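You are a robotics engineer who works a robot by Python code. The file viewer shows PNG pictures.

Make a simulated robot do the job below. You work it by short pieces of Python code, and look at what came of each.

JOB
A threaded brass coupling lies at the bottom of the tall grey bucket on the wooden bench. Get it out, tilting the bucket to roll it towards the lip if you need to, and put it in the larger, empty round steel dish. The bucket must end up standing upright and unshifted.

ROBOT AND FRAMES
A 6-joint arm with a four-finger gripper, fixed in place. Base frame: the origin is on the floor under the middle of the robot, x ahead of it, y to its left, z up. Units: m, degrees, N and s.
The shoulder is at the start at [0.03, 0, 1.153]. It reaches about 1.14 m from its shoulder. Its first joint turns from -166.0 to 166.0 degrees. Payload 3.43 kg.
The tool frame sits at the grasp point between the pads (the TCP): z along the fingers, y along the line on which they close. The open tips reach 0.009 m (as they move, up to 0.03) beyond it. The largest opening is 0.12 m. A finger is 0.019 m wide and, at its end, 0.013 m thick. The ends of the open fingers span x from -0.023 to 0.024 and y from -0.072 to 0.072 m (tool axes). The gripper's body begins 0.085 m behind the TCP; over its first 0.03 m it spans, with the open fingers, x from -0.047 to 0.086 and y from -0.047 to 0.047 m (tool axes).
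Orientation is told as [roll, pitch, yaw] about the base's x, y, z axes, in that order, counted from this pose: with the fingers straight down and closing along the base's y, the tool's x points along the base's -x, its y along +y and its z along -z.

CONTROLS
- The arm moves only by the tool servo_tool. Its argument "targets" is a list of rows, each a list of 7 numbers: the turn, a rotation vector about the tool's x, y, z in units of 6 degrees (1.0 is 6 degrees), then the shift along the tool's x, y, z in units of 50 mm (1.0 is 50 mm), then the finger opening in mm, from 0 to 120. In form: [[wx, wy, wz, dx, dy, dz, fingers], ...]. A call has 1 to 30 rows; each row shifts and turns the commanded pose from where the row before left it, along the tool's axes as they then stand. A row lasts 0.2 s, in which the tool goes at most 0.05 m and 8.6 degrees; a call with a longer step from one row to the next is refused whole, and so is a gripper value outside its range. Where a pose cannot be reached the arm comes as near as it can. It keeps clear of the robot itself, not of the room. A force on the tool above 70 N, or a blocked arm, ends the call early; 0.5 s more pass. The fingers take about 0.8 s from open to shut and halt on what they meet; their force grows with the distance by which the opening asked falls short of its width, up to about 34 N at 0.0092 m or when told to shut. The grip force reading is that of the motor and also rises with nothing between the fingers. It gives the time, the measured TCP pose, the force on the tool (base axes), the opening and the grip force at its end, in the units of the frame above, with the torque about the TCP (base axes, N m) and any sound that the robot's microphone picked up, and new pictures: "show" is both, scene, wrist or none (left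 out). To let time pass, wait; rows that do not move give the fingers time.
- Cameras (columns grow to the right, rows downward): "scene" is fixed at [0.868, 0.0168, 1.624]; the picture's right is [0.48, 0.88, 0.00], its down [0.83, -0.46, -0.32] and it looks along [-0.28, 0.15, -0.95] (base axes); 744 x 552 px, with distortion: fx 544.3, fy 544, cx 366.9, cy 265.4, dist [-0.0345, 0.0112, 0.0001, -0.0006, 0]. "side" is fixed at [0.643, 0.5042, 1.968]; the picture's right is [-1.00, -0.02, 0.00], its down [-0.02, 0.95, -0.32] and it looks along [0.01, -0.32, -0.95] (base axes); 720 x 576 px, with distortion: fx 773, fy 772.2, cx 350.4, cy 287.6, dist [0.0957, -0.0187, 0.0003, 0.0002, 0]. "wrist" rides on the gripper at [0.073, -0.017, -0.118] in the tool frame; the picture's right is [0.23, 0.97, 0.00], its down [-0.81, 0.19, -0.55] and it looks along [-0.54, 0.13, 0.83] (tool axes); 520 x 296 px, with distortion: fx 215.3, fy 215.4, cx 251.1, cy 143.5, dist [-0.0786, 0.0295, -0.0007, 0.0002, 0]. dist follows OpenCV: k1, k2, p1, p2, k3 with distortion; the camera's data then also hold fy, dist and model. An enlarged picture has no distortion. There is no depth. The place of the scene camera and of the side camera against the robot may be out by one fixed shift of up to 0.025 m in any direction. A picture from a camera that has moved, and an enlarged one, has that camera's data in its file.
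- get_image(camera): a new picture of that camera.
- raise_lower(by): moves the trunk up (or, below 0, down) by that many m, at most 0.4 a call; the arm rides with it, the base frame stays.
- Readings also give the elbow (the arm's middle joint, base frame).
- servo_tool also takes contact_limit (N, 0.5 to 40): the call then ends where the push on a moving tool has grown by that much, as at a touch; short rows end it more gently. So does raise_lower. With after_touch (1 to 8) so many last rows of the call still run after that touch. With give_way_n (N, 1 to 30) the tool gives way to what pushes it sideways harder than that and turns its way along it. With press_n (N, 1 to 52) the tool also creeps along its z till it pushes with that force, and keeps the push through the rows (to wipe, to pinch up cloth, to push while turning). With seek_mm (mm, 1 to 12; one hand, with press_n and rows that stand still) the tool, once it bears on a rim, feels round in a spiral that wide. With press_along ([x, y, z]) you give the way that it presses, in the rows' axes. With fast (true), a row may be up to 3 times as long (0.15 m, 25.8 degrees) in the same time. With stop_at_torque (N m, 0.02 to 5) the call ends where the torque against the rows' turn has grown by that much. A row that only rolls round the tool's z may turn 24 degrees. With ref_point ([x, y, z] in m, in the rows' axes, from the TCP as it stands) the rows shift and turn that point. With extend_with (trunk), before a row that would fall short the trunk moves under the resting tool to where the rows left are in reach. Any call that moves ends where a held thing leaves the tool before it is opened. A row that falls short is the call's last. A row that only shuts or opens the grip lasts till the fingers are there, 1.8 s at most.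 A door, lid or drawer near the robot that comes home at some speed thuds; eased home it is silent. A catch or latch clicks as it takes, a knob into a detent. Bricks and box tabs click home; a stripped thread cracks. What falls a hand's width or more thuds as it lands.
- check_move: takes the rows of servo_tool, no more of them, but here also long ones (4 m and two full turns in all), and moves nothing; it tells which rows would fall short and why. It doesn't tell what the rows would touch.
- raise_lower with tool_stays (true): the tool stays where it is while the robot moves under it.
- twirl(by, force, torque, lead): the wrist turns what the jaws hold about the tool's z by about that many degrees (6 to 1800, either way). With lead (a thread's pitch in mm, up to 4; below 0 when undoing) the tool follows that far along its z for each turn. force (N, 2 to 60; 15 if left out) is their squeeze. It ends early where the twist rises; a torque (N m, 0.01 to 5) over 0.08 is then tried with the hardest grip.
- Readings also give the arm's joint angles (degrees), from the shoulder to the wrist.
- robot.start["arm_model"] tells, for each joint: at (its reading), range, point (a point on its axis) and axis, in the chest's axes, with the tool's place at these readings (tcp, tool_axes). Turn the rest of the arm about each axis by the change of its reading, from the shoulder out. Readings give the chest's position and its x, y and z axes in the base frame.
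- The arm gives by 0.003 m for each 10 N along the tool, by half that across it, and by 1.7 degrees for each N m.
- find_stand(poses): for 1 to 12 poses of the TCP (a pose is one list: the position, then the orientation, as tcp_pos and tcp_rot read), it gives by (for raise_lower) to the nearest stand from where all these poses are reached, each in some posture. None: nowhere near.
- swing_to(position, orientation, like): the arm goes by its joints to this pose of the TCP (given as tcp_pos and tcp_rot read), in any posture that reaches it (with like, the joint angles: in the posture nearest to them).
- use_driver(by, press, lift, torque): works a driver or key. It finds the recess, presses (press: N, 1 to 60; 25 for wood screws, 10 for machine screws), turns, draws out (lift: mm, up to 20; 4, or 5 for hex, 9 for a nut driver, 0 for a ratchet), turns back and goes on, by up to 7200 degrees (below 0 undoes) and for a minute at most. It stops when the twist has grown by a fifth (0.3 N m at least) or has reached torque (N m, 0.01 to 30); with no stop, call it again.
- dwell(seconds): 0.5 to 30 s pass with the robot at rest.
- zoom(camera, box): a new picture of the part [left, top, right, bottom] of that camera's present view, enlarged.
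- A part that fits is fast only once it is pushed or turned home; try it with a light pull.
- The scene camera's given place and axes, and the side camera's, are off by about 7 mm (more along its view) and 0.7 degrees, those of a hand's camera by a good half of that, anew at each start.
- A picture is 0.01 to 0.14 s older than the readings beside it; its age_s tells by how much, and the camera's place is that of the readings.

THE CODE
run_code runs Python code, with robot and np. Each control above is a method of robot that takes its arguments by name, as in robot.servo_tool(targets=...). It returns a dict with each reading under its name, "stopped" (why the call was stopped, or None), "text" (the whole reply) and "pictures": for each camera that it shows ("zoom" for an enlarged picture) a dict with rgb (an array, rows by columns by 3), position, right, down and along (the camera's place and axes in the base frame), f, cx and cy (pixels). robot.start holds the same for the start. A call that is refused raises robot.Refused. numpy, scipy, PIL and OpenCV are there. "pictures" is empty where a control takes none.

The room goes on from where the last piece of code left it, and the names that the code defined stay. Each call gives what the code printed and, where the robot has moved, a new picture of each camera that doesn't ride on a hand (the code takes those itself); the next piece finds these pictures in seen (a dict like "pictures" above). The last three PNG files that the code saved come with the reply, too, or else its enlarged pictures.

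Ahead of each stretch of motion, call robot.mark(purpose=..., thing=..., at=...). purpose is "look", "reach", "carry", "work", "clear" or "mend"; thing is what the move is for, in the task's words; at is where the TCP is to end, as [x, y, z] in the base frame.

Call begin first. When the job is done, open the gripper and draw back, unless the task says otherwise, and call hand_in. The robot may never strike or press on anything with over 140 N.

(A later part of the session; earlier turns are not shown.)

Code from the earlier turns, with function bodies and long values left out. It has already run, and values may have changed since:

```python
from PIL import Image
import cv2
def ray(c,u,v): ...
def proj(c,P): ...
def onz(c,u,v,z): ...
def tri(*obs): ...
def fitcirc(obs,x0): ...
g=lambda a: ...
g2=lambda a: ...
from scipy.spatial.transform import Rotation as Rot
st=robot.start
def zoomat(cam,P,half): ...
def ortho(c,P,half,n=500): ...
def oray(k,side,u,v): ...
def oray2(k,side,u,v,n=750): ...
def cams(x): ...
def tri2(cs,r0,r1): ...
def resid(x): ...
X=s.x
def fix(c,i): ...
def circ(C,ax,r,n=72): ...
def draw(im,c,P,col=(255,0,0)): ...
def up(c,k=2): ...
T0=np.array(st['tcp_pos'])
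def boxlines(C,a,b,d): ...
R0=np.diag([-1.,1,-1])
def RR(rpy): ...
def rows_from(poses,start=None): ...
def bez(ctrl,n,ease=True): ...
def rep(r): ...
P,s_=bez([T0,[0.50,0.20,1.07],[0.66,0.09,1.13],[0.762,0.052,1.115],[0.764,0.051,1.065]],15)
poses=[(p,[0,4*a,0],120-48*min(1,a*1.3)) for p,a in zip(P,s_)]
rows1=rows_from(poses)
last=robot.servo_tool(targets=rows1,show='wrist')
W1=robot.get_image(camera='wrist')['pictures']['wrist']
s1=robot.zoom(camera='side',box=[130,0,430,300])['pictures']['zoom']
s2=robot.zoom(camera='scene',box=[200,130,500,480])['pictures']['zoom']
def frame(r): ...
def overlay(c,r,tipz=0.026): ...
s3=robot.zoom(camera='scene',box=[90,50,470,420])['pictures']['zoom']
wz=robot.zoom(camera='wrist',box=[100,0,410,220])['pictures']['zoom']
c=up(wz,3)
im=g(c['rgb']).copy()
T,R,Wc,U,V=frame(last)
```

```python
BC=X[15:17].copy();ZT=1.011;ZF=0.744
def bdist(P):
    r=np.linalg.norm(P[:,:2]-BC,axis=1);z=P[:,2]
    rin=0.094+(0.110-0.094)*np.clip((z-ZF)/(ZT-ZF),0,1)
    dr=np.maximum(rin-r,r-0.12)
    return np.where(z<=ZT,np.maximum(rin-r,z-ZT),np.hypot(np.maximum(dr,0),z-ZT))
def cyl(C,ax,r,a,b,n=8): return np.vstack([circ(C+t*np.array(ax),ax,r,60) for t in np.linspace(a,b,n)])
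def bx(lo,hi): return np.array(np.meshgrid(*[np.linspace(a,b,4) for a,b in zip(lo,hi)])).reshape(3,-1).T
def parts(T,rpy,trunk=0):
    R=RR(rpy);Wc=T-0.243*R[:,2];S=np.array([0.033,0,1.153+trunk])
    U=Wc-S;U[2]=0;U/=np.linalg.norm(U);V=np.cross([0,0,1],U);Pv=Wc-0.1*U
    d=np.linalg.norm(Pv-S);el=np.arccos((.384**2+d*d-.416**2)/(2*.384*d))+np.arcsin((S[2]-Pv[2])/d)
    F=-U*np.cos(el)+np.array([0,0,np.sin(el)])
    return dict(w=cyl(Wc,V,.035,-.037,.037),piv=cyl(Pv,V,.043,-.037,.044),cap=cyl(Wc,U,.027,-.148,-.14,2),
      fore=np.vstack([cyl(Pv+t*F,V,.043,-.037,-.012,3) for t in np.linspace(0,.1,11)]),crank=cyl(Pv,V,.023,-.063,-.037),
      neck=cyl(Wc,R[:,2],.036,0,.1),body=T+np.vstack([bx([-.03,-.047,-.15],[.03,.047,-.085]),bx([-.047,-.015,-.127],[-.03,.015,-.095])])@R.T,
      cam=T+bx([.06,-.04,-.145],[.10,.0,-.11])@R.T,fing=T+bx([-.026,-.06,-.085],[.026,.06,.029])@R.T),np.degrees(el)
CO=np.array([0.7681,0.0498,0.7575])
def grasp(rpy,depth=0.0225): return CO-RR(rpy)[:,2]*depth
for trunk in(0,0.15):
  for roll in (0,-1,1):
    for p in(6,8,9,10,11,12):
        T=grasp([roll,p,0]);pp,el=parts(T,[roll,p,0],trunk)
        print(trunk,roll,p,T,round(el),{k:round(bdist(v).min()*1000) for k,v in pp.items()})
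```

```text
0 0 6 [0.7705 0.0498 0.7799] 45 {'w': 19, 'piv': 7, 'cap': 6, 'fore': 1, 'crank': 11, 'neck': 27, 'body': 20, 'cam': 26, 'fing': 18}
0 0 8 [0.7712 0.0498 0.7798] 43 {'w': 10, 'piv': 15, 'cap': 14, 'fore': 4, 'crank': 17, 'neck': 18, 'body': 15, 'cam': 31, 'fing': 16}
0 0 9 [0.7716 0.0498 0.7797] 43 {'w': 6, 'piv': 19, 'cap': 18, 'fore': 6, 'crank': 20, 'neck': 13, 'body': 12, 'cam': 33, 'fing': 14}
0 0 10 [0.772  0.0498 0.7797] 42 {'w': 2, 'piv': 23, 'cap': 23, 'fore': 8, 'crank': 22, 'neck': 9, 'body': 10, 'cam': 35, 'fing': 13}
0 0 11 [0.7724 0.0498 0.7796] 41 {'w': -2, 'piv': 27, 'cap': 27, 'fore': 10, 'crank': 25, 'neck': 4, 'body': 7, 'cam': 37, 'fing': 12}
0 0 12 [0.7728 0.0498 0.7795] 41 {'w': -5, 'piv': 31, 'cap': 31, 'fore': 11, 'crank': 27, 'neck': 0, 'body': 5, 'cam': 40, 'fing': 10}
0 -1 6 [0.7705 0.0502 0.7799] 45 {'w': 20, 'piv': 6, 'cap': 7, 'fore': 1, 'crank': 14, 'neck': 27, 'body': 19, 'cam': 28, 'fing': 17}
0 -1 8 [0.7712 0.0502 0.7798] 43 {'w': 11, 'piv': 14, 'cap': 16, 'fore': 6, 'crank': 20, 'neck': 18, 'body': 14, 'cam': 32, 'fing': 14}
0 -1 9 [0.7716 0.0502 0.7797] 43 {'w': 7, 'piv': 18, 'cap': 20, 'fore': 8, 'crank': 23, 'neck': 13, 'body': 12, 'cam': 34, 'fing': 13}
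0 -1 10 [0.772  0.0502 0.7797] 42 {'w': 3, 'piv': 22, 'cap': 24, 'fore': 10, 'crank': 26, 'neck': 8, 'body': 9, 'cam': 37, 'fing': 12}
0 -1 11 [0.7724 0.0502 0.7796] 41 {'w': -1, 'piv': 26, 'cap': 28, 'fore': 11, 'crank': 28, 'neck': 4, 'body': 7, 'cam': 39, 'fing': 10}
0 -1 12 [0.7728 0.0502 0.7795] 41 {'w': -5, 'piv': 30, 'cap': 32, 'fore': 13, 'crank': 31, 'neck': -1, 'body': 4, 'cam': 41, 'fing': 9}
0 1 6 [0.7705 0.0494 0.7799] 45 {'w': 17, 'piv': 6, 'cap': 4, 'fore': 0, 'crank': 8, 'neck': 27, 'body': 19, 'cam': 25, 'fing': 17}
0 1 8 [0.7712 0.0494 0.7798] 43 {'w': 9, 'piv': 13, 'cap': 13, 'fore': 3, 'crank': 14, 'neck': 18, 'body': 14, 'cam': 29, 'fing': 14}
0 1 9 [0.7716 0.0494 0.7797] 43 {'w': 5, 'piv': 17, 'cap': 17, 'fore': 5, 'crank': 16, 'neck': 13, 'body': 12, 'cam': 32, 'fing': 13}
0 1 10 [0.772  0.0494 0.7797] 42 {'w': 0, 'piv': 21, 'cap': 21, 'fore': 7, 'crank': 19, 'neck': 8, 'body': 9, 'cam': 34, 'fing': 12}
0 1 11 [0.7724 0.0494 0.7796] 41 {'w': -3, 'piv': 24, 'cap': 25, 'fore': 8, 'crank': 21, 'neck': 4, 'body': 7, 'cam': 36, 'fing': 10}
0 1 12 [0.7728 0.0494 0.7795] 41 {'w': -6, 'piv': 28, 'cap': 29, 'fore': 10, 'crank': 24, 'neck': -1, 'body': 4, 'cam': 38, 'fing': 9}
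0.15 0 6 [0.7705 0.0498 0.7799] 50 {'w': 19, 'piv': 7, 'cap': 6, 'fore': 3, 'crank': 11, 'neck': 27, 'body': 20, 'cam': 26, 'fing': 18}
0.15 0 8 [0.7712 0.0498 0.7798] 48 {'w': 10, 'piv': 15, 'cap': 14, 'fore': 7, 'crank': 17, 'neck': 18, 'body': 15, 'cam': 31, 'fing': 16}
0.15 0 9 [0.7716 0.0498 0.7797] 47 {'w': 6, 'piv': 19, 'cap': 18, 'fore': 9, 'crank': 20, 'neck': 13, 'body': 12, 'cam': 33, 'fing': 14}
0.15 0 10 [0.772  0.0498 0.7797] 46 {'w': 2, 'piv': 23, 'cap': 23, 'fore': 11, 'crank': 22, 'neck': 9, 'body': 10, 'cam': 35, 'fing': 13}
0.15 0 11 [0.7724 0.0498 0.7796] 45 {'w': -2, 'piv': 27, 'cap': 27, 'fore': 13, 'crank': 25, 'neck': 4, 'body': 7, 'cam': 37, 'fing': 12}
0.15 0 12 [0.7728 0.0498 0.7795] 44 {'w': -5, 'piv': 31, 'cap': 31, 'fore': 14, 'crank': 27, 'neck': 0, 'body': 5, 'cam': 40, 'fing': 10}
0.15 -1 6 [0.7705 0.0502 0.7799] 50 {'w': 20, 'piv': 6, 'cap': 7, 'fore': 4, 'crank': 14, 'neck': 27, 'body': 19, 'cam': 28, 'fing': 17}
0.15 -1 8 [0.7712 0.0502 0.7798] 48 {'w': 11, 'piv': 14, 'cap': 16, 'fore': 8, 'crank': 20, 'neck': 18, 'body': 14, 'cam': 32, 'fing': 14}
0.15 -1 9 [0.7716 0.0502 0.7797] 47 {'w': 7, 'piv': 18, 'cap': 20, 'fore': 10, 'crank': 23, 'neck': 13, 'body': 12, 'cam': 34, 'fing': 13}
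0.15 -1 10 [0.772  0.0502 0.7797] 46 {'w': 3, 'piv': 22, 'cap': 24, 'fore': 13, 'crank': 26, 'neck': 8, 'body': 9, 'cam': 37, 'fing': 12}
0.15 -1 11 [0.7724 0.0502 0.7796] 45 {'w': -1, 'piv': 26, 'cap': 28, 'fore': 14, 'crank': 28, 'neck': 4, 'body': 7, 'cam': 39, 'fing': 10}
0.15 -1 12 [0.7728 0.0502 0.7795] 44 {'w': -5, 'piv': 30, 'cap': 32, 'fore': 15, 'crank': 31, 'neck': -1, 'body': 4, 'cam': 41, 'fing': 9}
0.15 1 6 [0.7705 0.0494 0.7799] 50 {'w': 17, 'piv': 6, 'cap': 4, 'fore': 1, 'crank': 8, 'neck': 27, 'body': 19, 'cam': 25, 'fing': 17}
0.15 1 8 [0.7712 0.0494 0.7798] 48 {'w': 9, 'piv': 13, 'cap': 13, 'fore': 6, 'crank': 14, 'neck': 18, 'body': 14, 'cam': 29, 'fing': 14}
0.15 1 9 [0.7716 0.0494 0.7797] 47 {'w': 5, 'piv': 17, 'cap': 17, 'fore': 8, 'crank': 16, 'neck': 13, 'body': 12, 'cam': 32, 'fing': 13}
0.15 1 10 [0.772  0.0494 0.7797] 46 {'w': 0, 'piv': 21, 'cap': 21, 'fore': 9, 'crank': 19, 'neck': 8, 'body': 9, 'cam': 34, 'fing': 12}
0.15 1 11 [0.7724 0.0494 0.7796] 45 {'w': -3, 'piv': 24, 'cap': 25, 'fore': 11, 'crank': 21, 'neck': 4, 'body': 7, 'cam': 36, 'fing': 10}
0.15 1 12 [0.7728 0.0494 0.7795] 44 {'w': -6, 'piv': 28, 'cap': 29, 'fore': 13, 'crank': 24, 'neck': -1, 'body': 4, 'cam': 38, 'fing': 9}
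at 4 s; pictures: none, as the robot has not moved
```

```python
GR=[-0.7,8.5,0];TG=grasp(GR);print(TG)
P,s_=bez([last['tcp_pos'],[0.768,0.050,0.95],[0.7705,0.050,0.835]],9)
r_a=np.array(last['tcp_rot'])
poses=[(p,r_a+(np.array(GR)-r_a)*a,72) for p,a in zip(P,s_)]
cl=[min(bdist(v).min() for v in parts(p,r)[0].values()) for p,r,f in poses];print(np.round(cl,3))
assert min(cl)>0.008
last=robot.servo_tool(targets=rows_from(poses));rep(last)
def shots(tipz=0.026,co=CO):
    s1=robot.zoom(camera='side',box=[140,60,400,330])['pictures']['zoom']
    s3=robot.zoom(camera='scene',box=[210,200,480,480])['pictures']['zoom']
    Image.fromarray(overlay(up(fix(s1,1)),last,tipz)).save('z1.png')
    Image.fromarray(overlay(up(fix(s3,0)),last,tipz)).save('z2.png')
    wz=robot.zoom(camera='wrist',box=[130,0,380,200])['pictures']['zoom']
    c=up(wz,3);im=g(c['rgb']).copy()
    if co is not None: draw(im,c,boxlines(co,np.array([0.013,0,0]),np.array([0,0.026,0]),np.array([0,0,0.007])))
    Image.fromarray(im).save('w.png');return c
W2=shots()
```

```text
[0.7714 0.0501 0.7798]
[0.041 0.037 0.035 0.032 0.028 0.025 0.021 0.018 0.017]
{'stopped': None, 'time_s': 6.3, 'tcp_pos': [0.7706, 0.05, 0.8344], 'tcp_rot': [-0.6, 8.4, 0.1], 'contact_force': [0.3, 0.5, -0.2], 'moment': [0.0, -0.03, -0.01], 'gripper_width': 0.0719, 'finger_force': 0.0, 'joint angles': [-3.8, 65.5, 0.0, 129.7, 0.0, 98.2, 3.7], 'elbow': [0.4075, 0.0243, 1.3237], 'chest position': [0.0038, 0.0021, 1.1528]}
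at 6 s; pictures: scene, side, z1.png, z2.png, w.png
```

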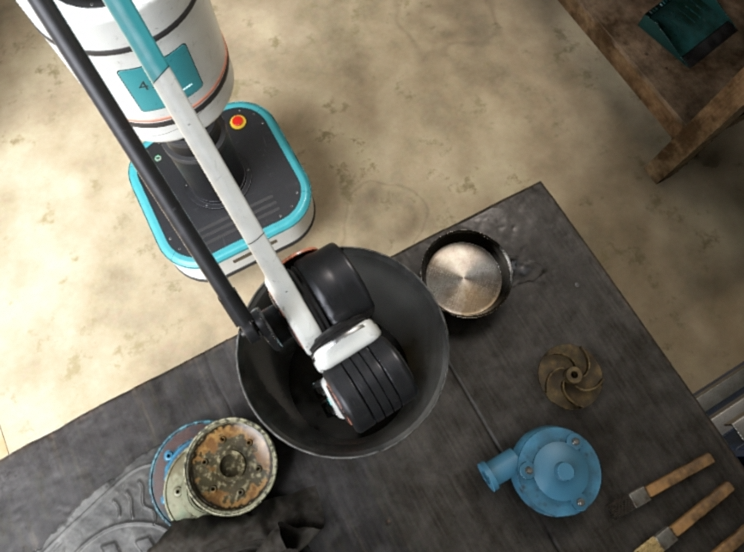

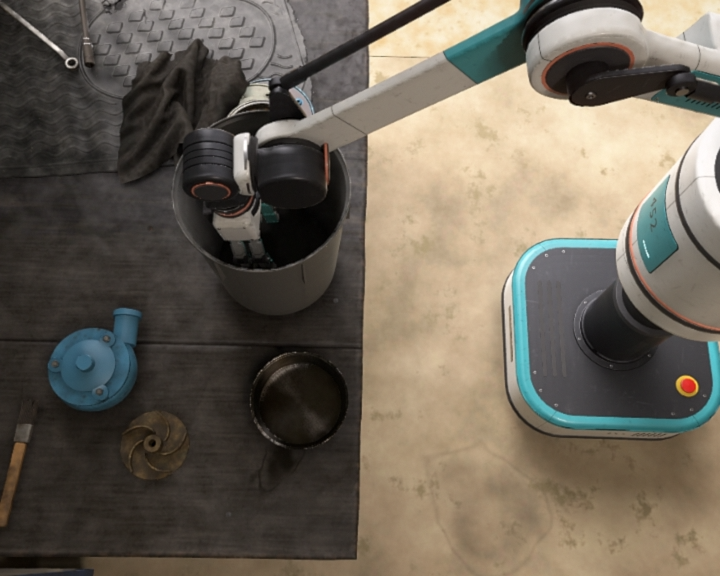

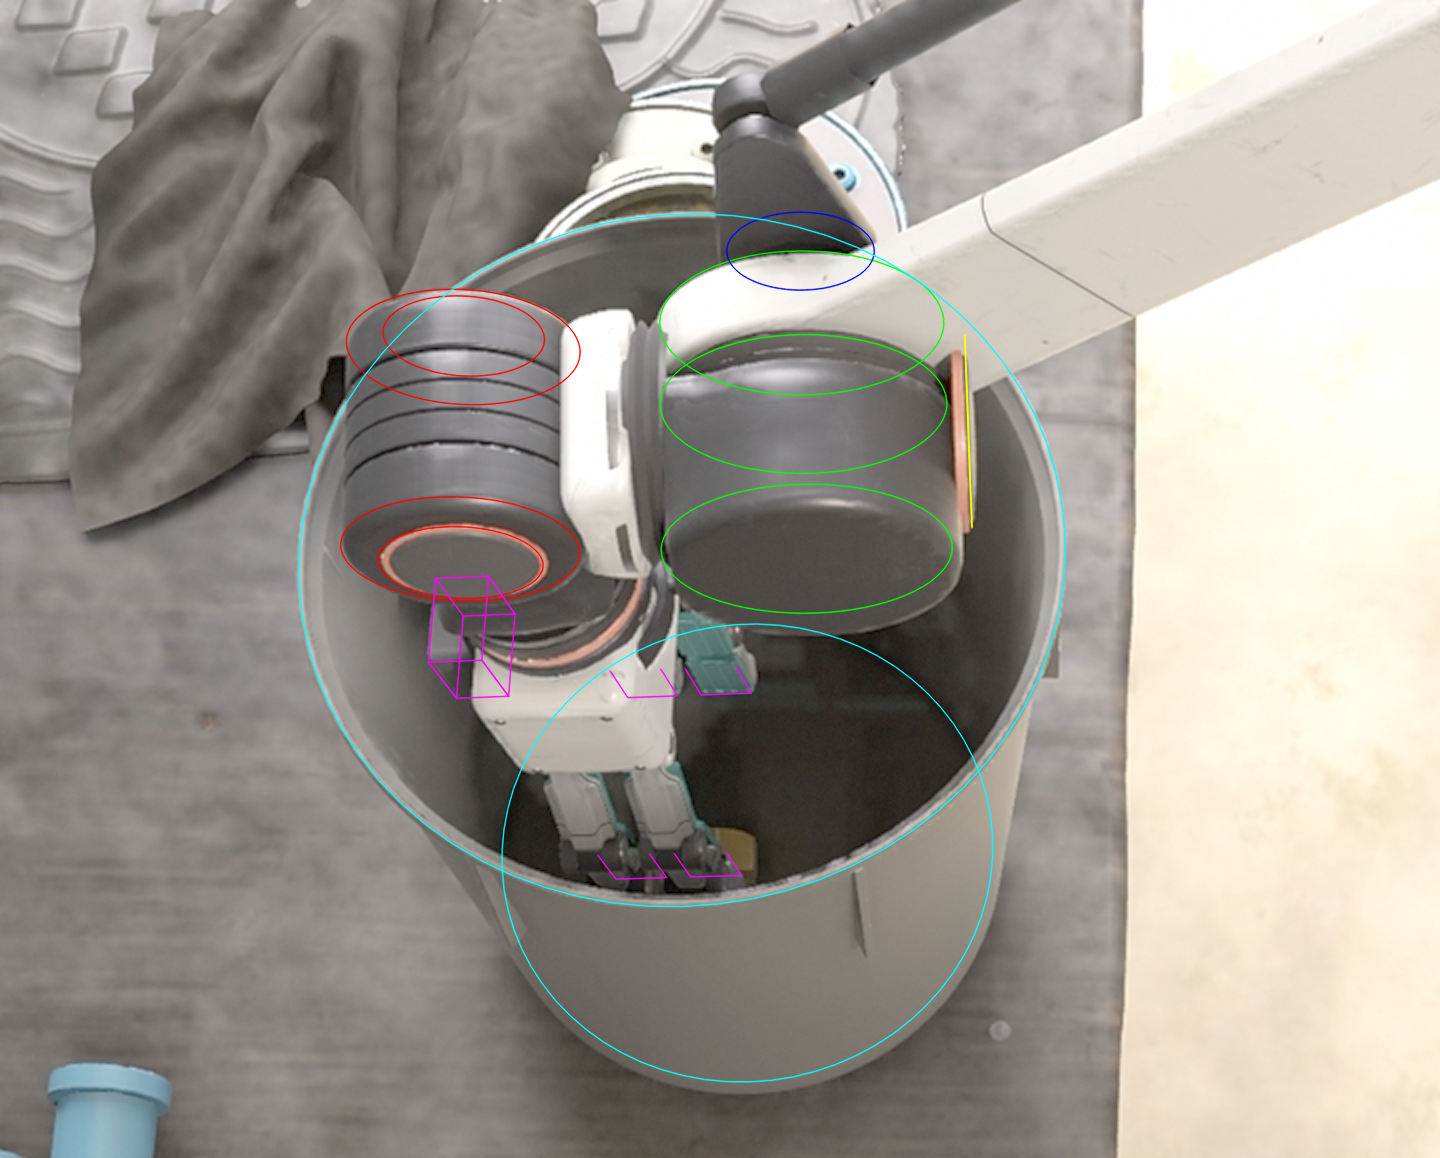

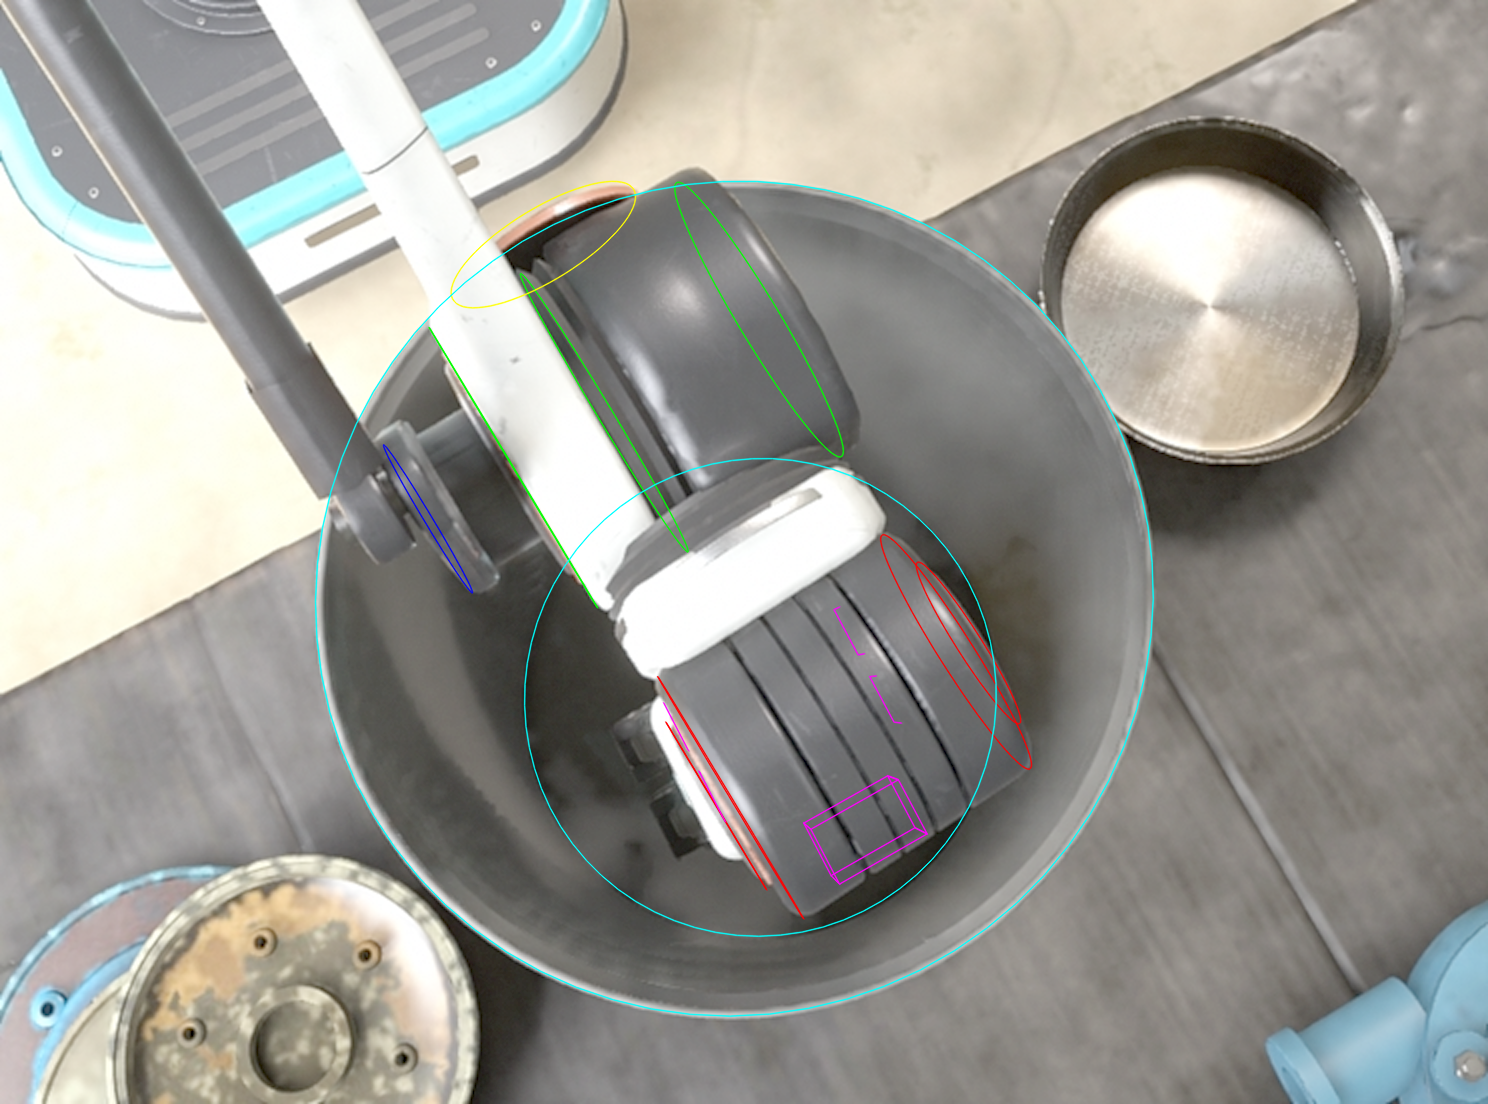

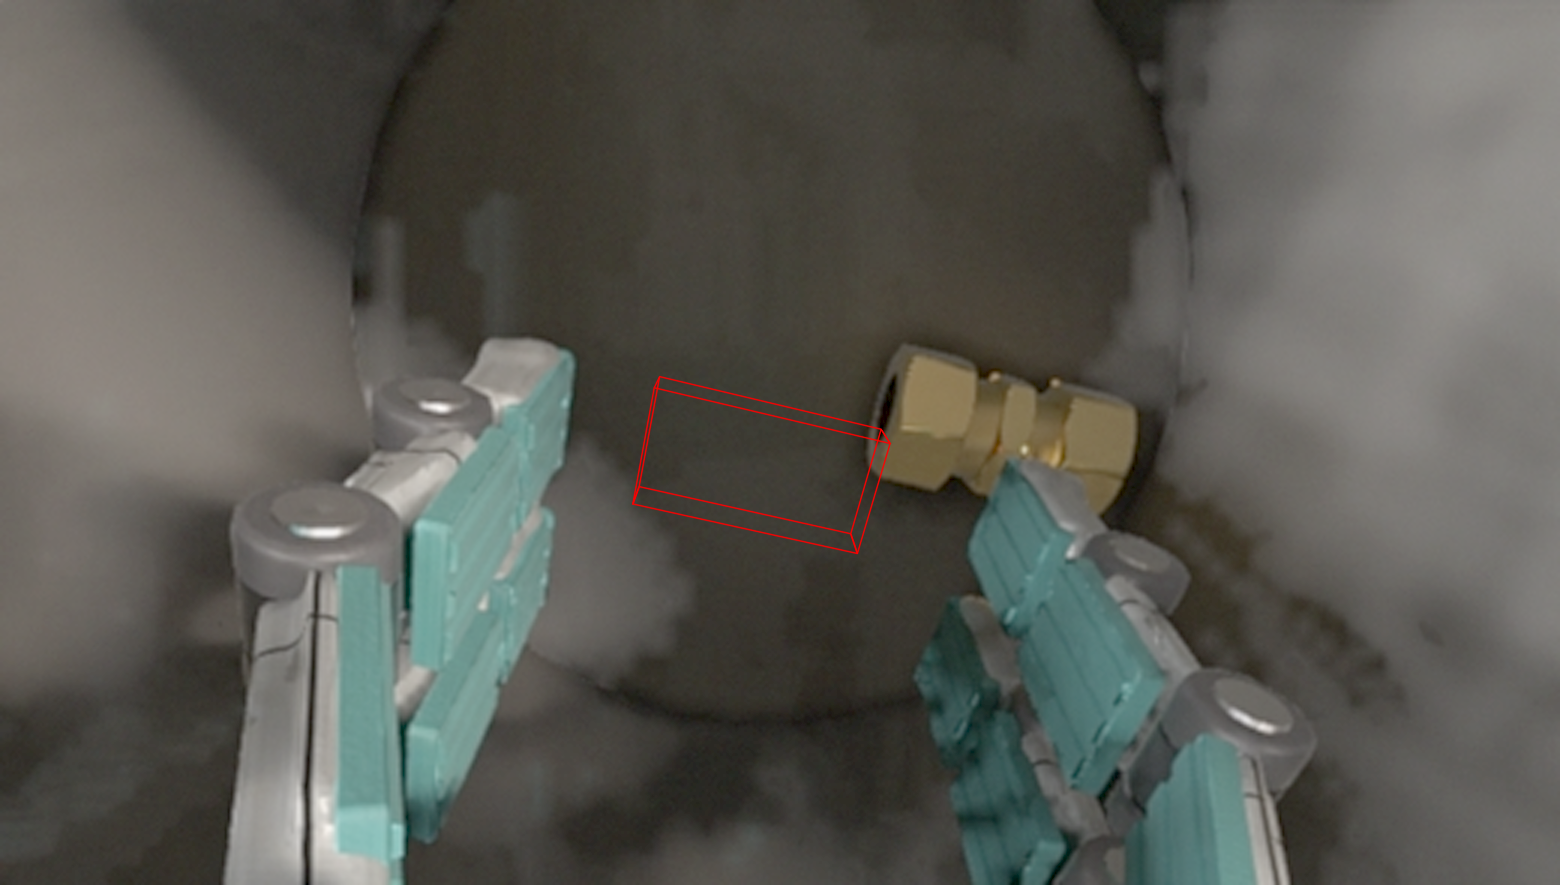

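```python
print(last['text'])
wa=robot.zoom(camera='wrist',box=[220,40,380,170])['pictures']['zoom']
sa=fix(robot.zoom(camera='side',box=[215,200,315,290])['pictures']['zoom'],1)
wb=robot.zoom(camera='wrist',box=[130,0,380,200])['pictures']['zoom']
Image.fromarray(g(up(wa,3)['rgb'])).save('z1.png');Image.fromarray(g(sa['rgb'])).save('z2.png')
c=up(wb,3);im=g(c['rgb']).copy()
draw(im,c,circ([X[15],X[16],0.744],[0,0,1],0.0946,200),(0,255,255))
Image.fromarray(im).save('w.png')
```

```text
time_s: 6.3
tcp_pos: [0.7706, 0.05, 0.8344]
tcp_rot: [-0.6, 8.4, 0.1]
contact_force: [0.3, 0.5, -0.2]
moment: [0.0, -0.03, -0.01]
gripper_width: 0.0719
finger_force: 0.0
joint angles: [-3.8, 65.5, 0.0, 129.7, 0.0, 98.2, 3.7]
elbow: [0.4075, 0.0243, 1.3237]
joints allow a turn about the tool's z of: [160.0, -170.0]
trunk travel left (down, up): [-0.14, 0.4]
chest position: [0.0038, 0.0021, 1.1528]
chest axes: [[1.0, 0.0, -0.0043], [0.0, 1.0, -0.0009], [0.0043, 0.0009, 1.0]]
at 6 s; pictures: z1.png, z2.png, w.png
```

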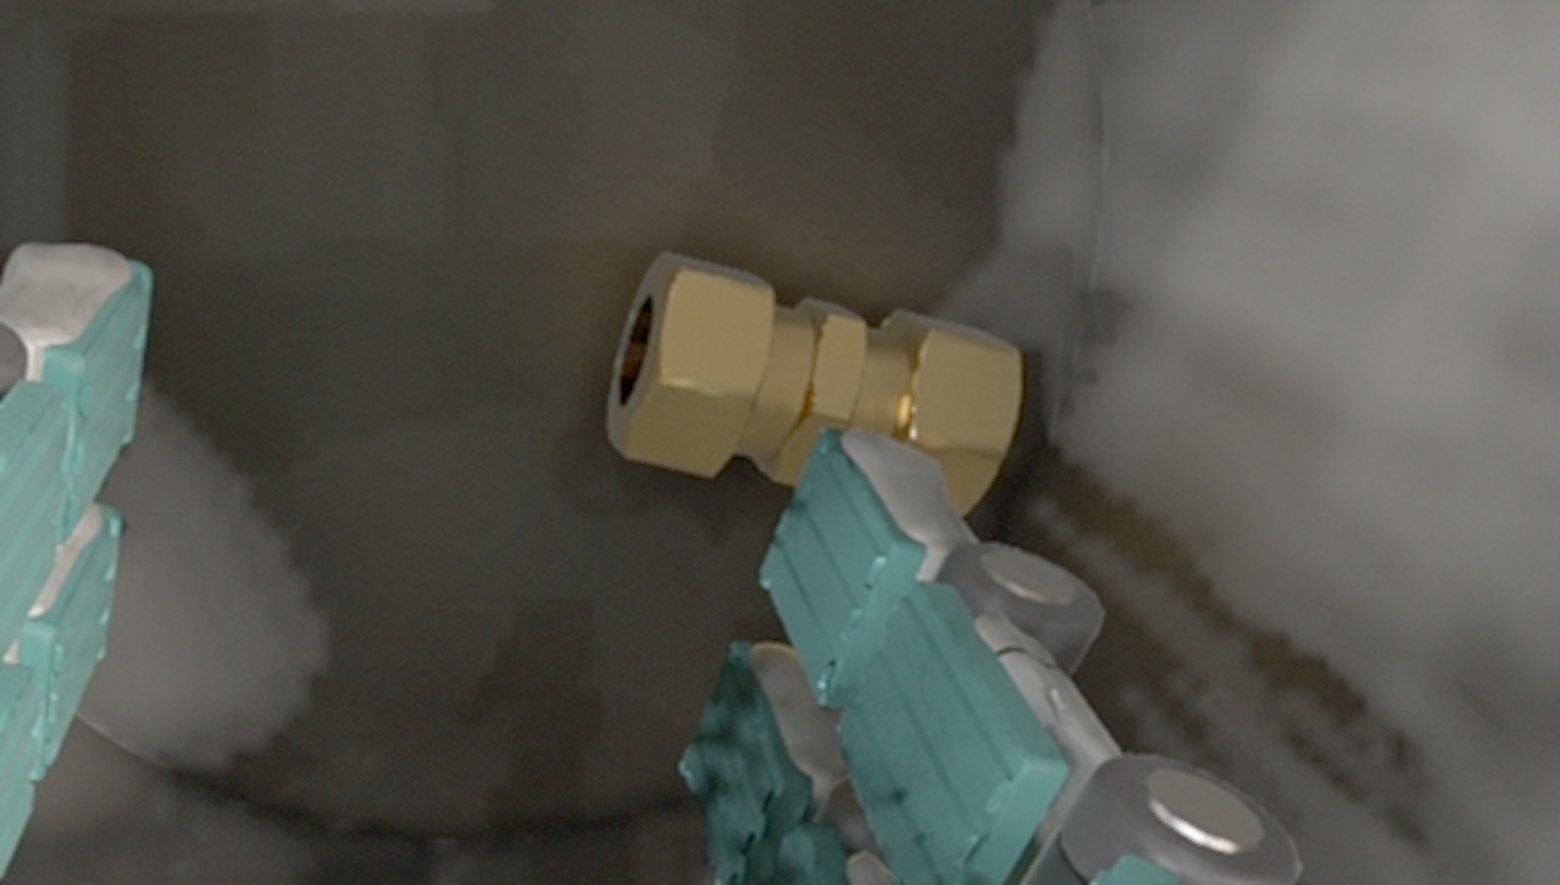

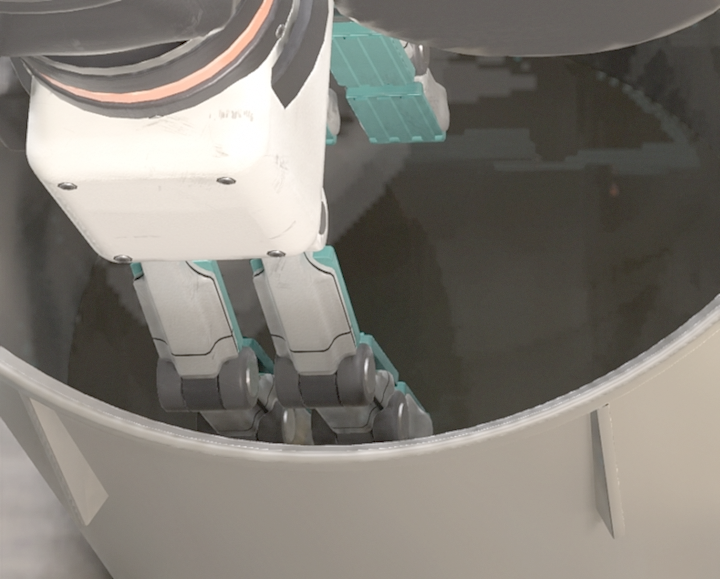

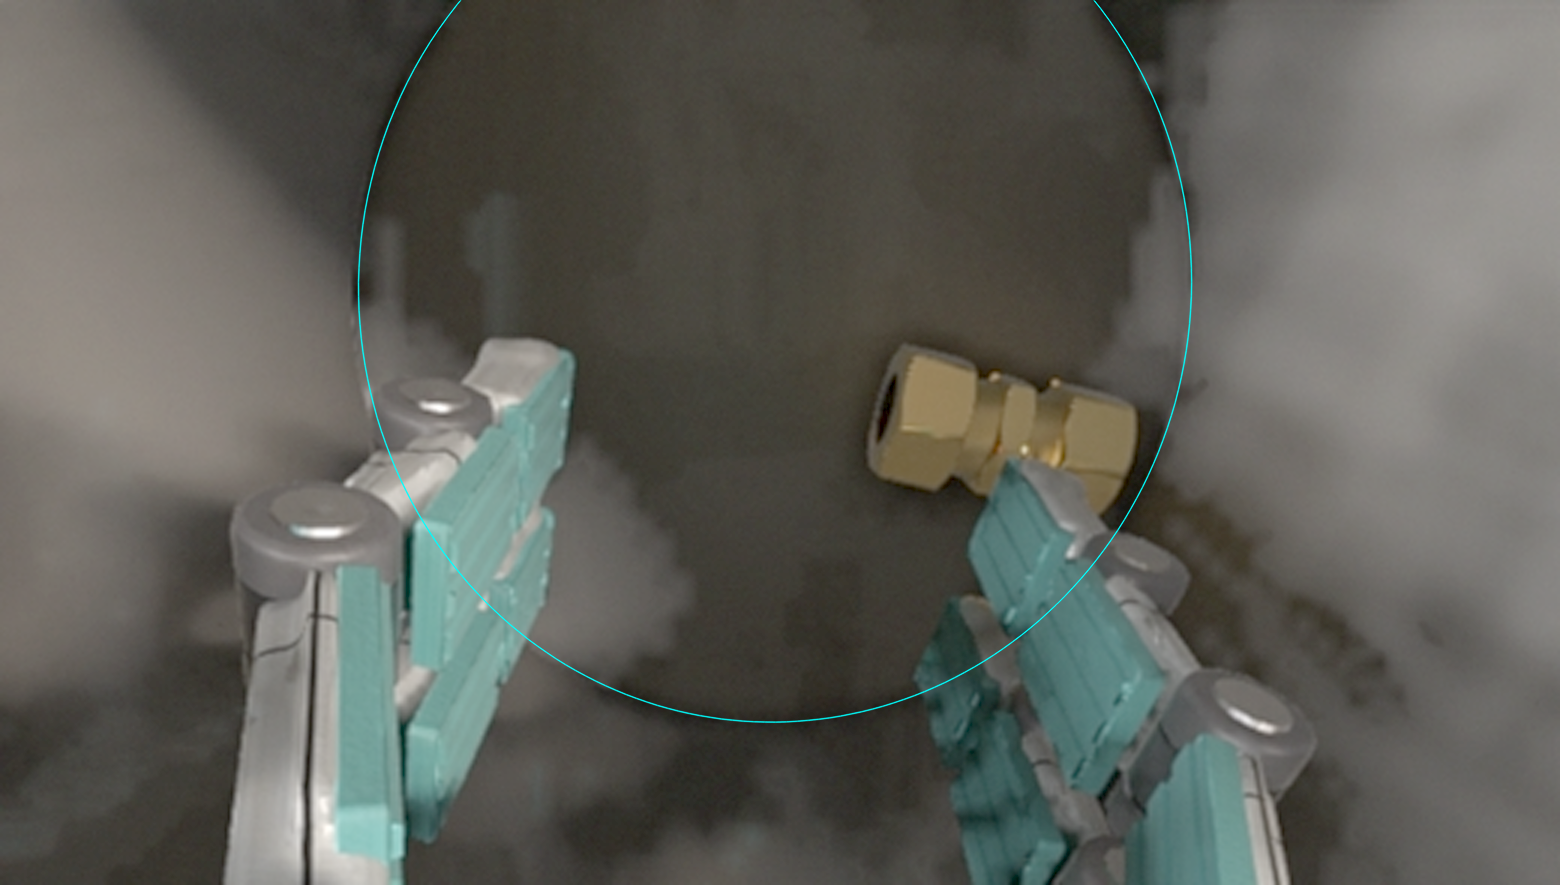

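```python
ca=up(wa,3)
for nm,u,v,z in[('nearcorner1',672,262,0.763),('farcorner1',622,457,0.762),('nearcorner2',1020,350,0.763),('farcorner2',965,518,0.762),('bore',637,352,0.7585),('n1b',772,283,.763),('f1b',716,477,.762)]:
    print(nm,onz(ca,u,v,z))
def hexc(C,yaw,im,c):
    a=np.array([-np.sin(np.radians(yaw)),np.cos(np.radians(yaw)),0])
    for t in(-0.0262,-0.0105,0.0105,0.0262):draw(im,c,circ(C+t*a,a,0.0148))
im=g(ca['rgb']).copy();CO2=np.array([0.7515,0.1065,0.7585]);hexc(CO2,0,im,ca);Image.fromarray(im).save('z1.png')
```

```text
nearcorner1 [0.7358 0.0747 0.763 ]
farcorner1 [0.7635 0.076  0.762 ]
nearcorner2 [0.736 0.126 0.763]
farcorner2 [0.7609 0.1283 0.762 ]
bore [0.7492 0.0745 0.7585]
n1b [0.7353 0.0889 0.763 ]
f1b [0.7633 0.0903 0.762 ]
at 6 s; pictures: z1.png
```

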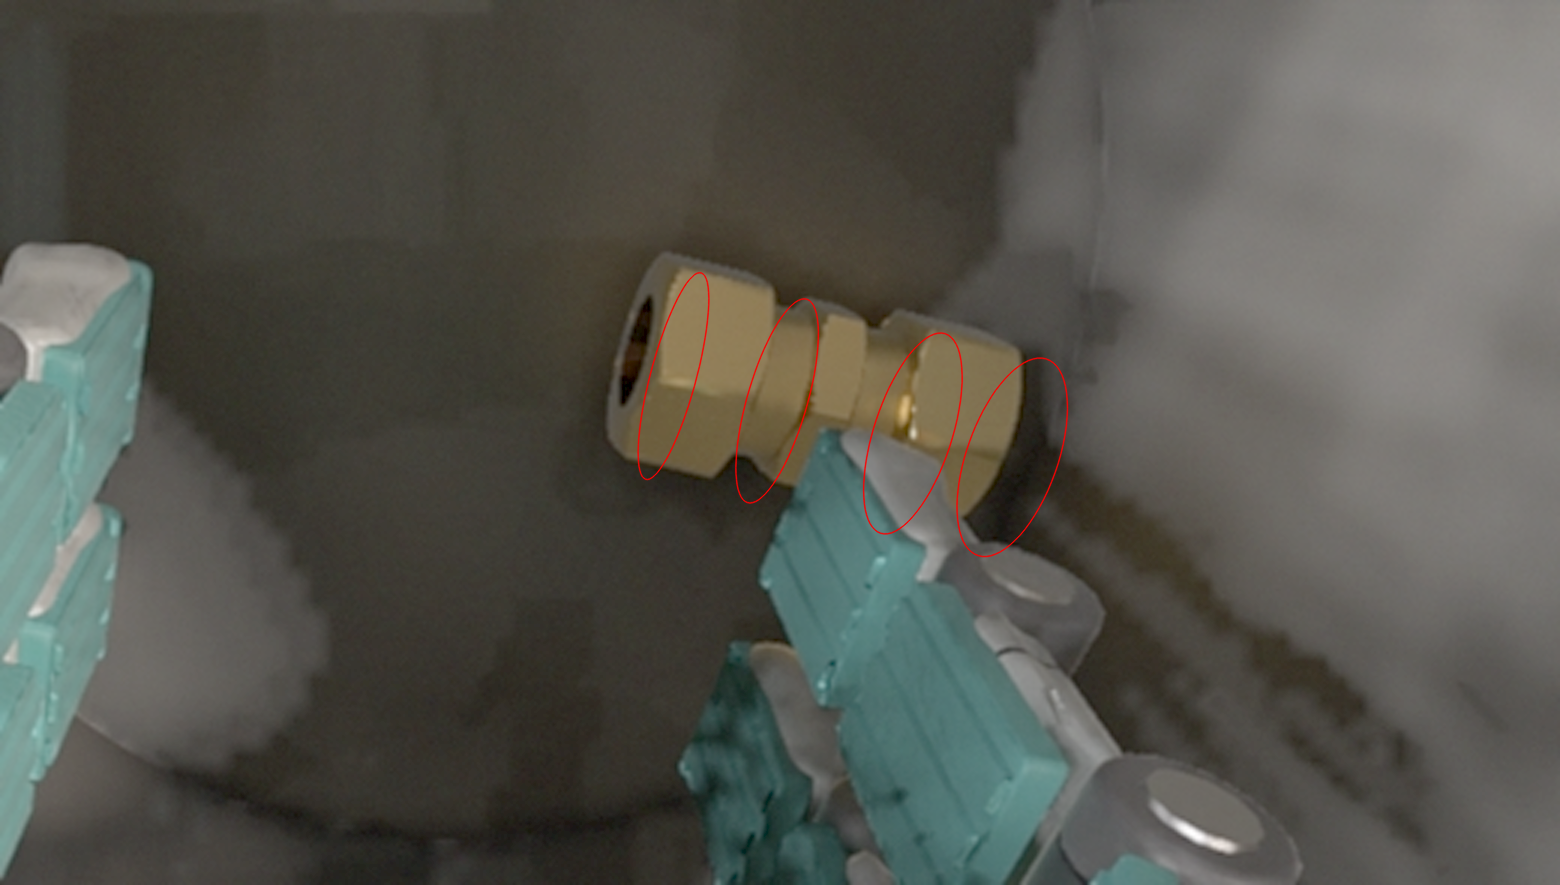

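```python
CO2=np.array([0.7492,0.1015,0.7580])
cS=up(fix(robot.zoom(camera='side',box=[140,60,400,330])['pictures']['zoom'],1))
cC=up(fix(robot.zoom(camera='scene',box=[210,200,480,480])['pictures']['zoom'],0))
T,R,Wc,U,V=frame(last);Pv=Wc-0.1*U;F=np.array(last['elbow'])-Pv;print(np.linalg.norm(F));F/=np.linalg.norm(F);N=np.cross(V,F);print(F,N)
for a,b in[((983,194),(365,174)),((988,226),(428,127))]:
    q,e=tri((cS,*a),(cC,*b));q-=Pv;print('seam',q@F,q@N,q@V,e)
for vv in(-0.015,-0.018):
  for u,v in[(988,226),(1133,317),(980,388),(1438,182)]:
    o,r=ray(cS,u,v);q=o+r*((Pv+vv*V-o)@V)/(r@V)-Pv;print(vv,round(q@F,4),round(q@N,4))
# rim section from the first wrist picture
c=up(wz,3)
for u,v in[(197,190),(210,190),(225,190),(247,190),(1336,200),(1322,200),(1305,200),(1283,200),(770,777),(770,760),(770,745)]:
    print(u,v,[round(np.linalg.norm(onz(c,u,v,z)[:2]-BC),4) for z in(1.009,1.0,0.995)])
```

```text
0.38951190094402083
[-0.7671 -0.0557  0.6391] [0.6377 0.0424 0.7691]
seam 0.09336279760008818 0.025825403681649896 -0.03089949091248038 [np.float64(0.0010311644976569874), np.float64(0.001031164497656958)]
seam 0.09885539377279631 0.03294392516949153 -0.014231433200438938 [np.float64(0.0004102460071009751), np.float64(0.00041024600710077924)]
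-0.015 0.0986 0.0321
-0.015 0.0976 -0.0332
-0.015 0.0392 -0.0345
-0.015 0.2006 -0.0334
-0.018 0.0956 0.0283
-0.018 0.0945 -0.0374
-0.018 0.0357 -0.0387
-0.018 0.1982 -0.0377
197 190 [np.float64(0.1182), np.float64(0.1232), np.float64(0.1259)]
210 190 [np.float64(0.1158), np.float64(0.1206), np.float64(0.1233)]
225 190 [np.float64(0.1131), np.float64(0.1177), np.float64(0.1203)]
247 190 [np.float64(0.1091), np.float64(0.1135), np.float64(0.116)]
1336 200 [np.float64(0.1182), np.float64(0.1236), np.float64(0.1266)]
1322 200 [np.float64(0.1155), np.float64(0.1207), np.float64(0.1236)]
1305 200 [np.float64(0.1122), np.float64(0.1172), np.float64(0.1201)]
1283 200 [np.float64(0.108), np.float64(0.1128), np.float64(0.1155)]
770 777 [np.float64(0.1184), np.float64(0.1269), np.float64(0.1316)]
770 760 [np.float64(0.1118), np.float64(0.12), np.float64(0.1246)]
770 745 [np.float64(0.1062), np.float64(0.1141), np.float64(0.1185)]
at 6 s; pictures: 056_zoom.png, 057_zoom.png
```

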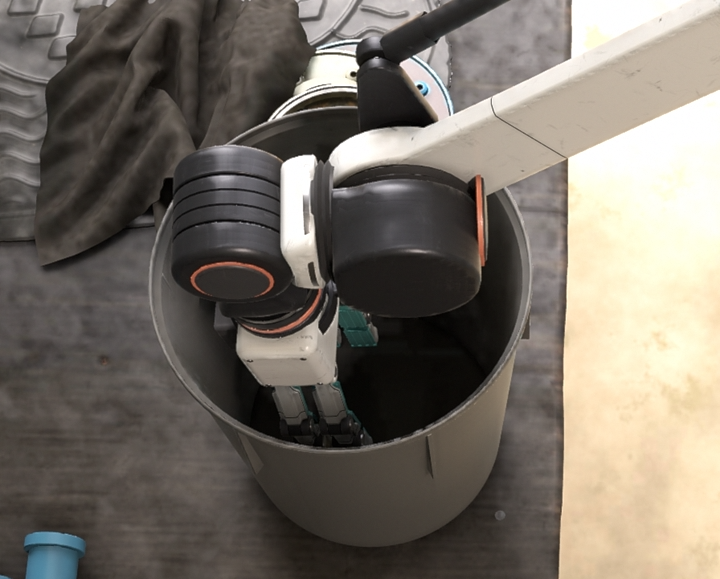

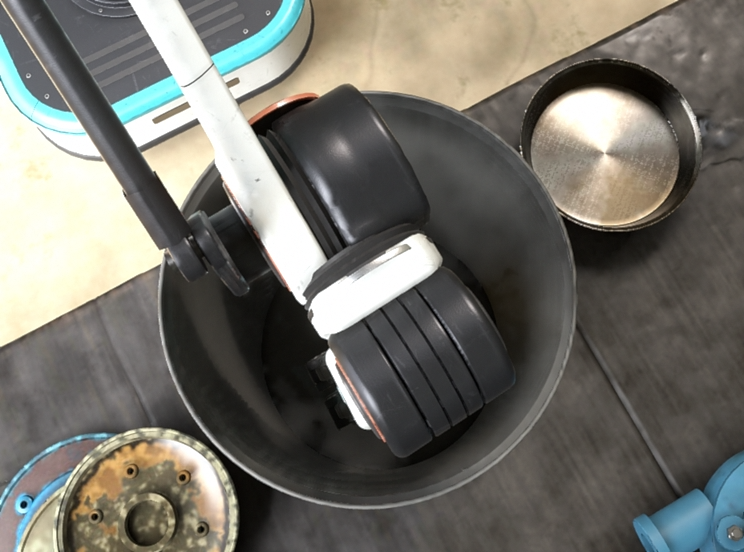

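```python
a=fix(robot.zoom(camera='side',box=[290,110,390,230])['pictures']['zoom'],1)
b=fix(robot.zoom(camera='scene',box=[370,270,470,370])['pictures']['zoom'],0)
for c,n in((a,'z1.png'),(b,'z2.png')):
    c=up(c);im=g(c['rgb']).copy()
    for r_,z_,col in((0.1192,1.0074,(0,255,255)),(0.114,1.0074,(255,0,0)),(0.112,0.997,(0,255,0))):
        for p in proj(c,circ([*BC,z_],[0,0,1],r_,120)):cv2.circle(im,(int(p[0]),int(p[1])),2,col,-1)
    Image.fromarray(im).save(n)
```

```text
at 6 s; pictures: z1.png, z2.png
```

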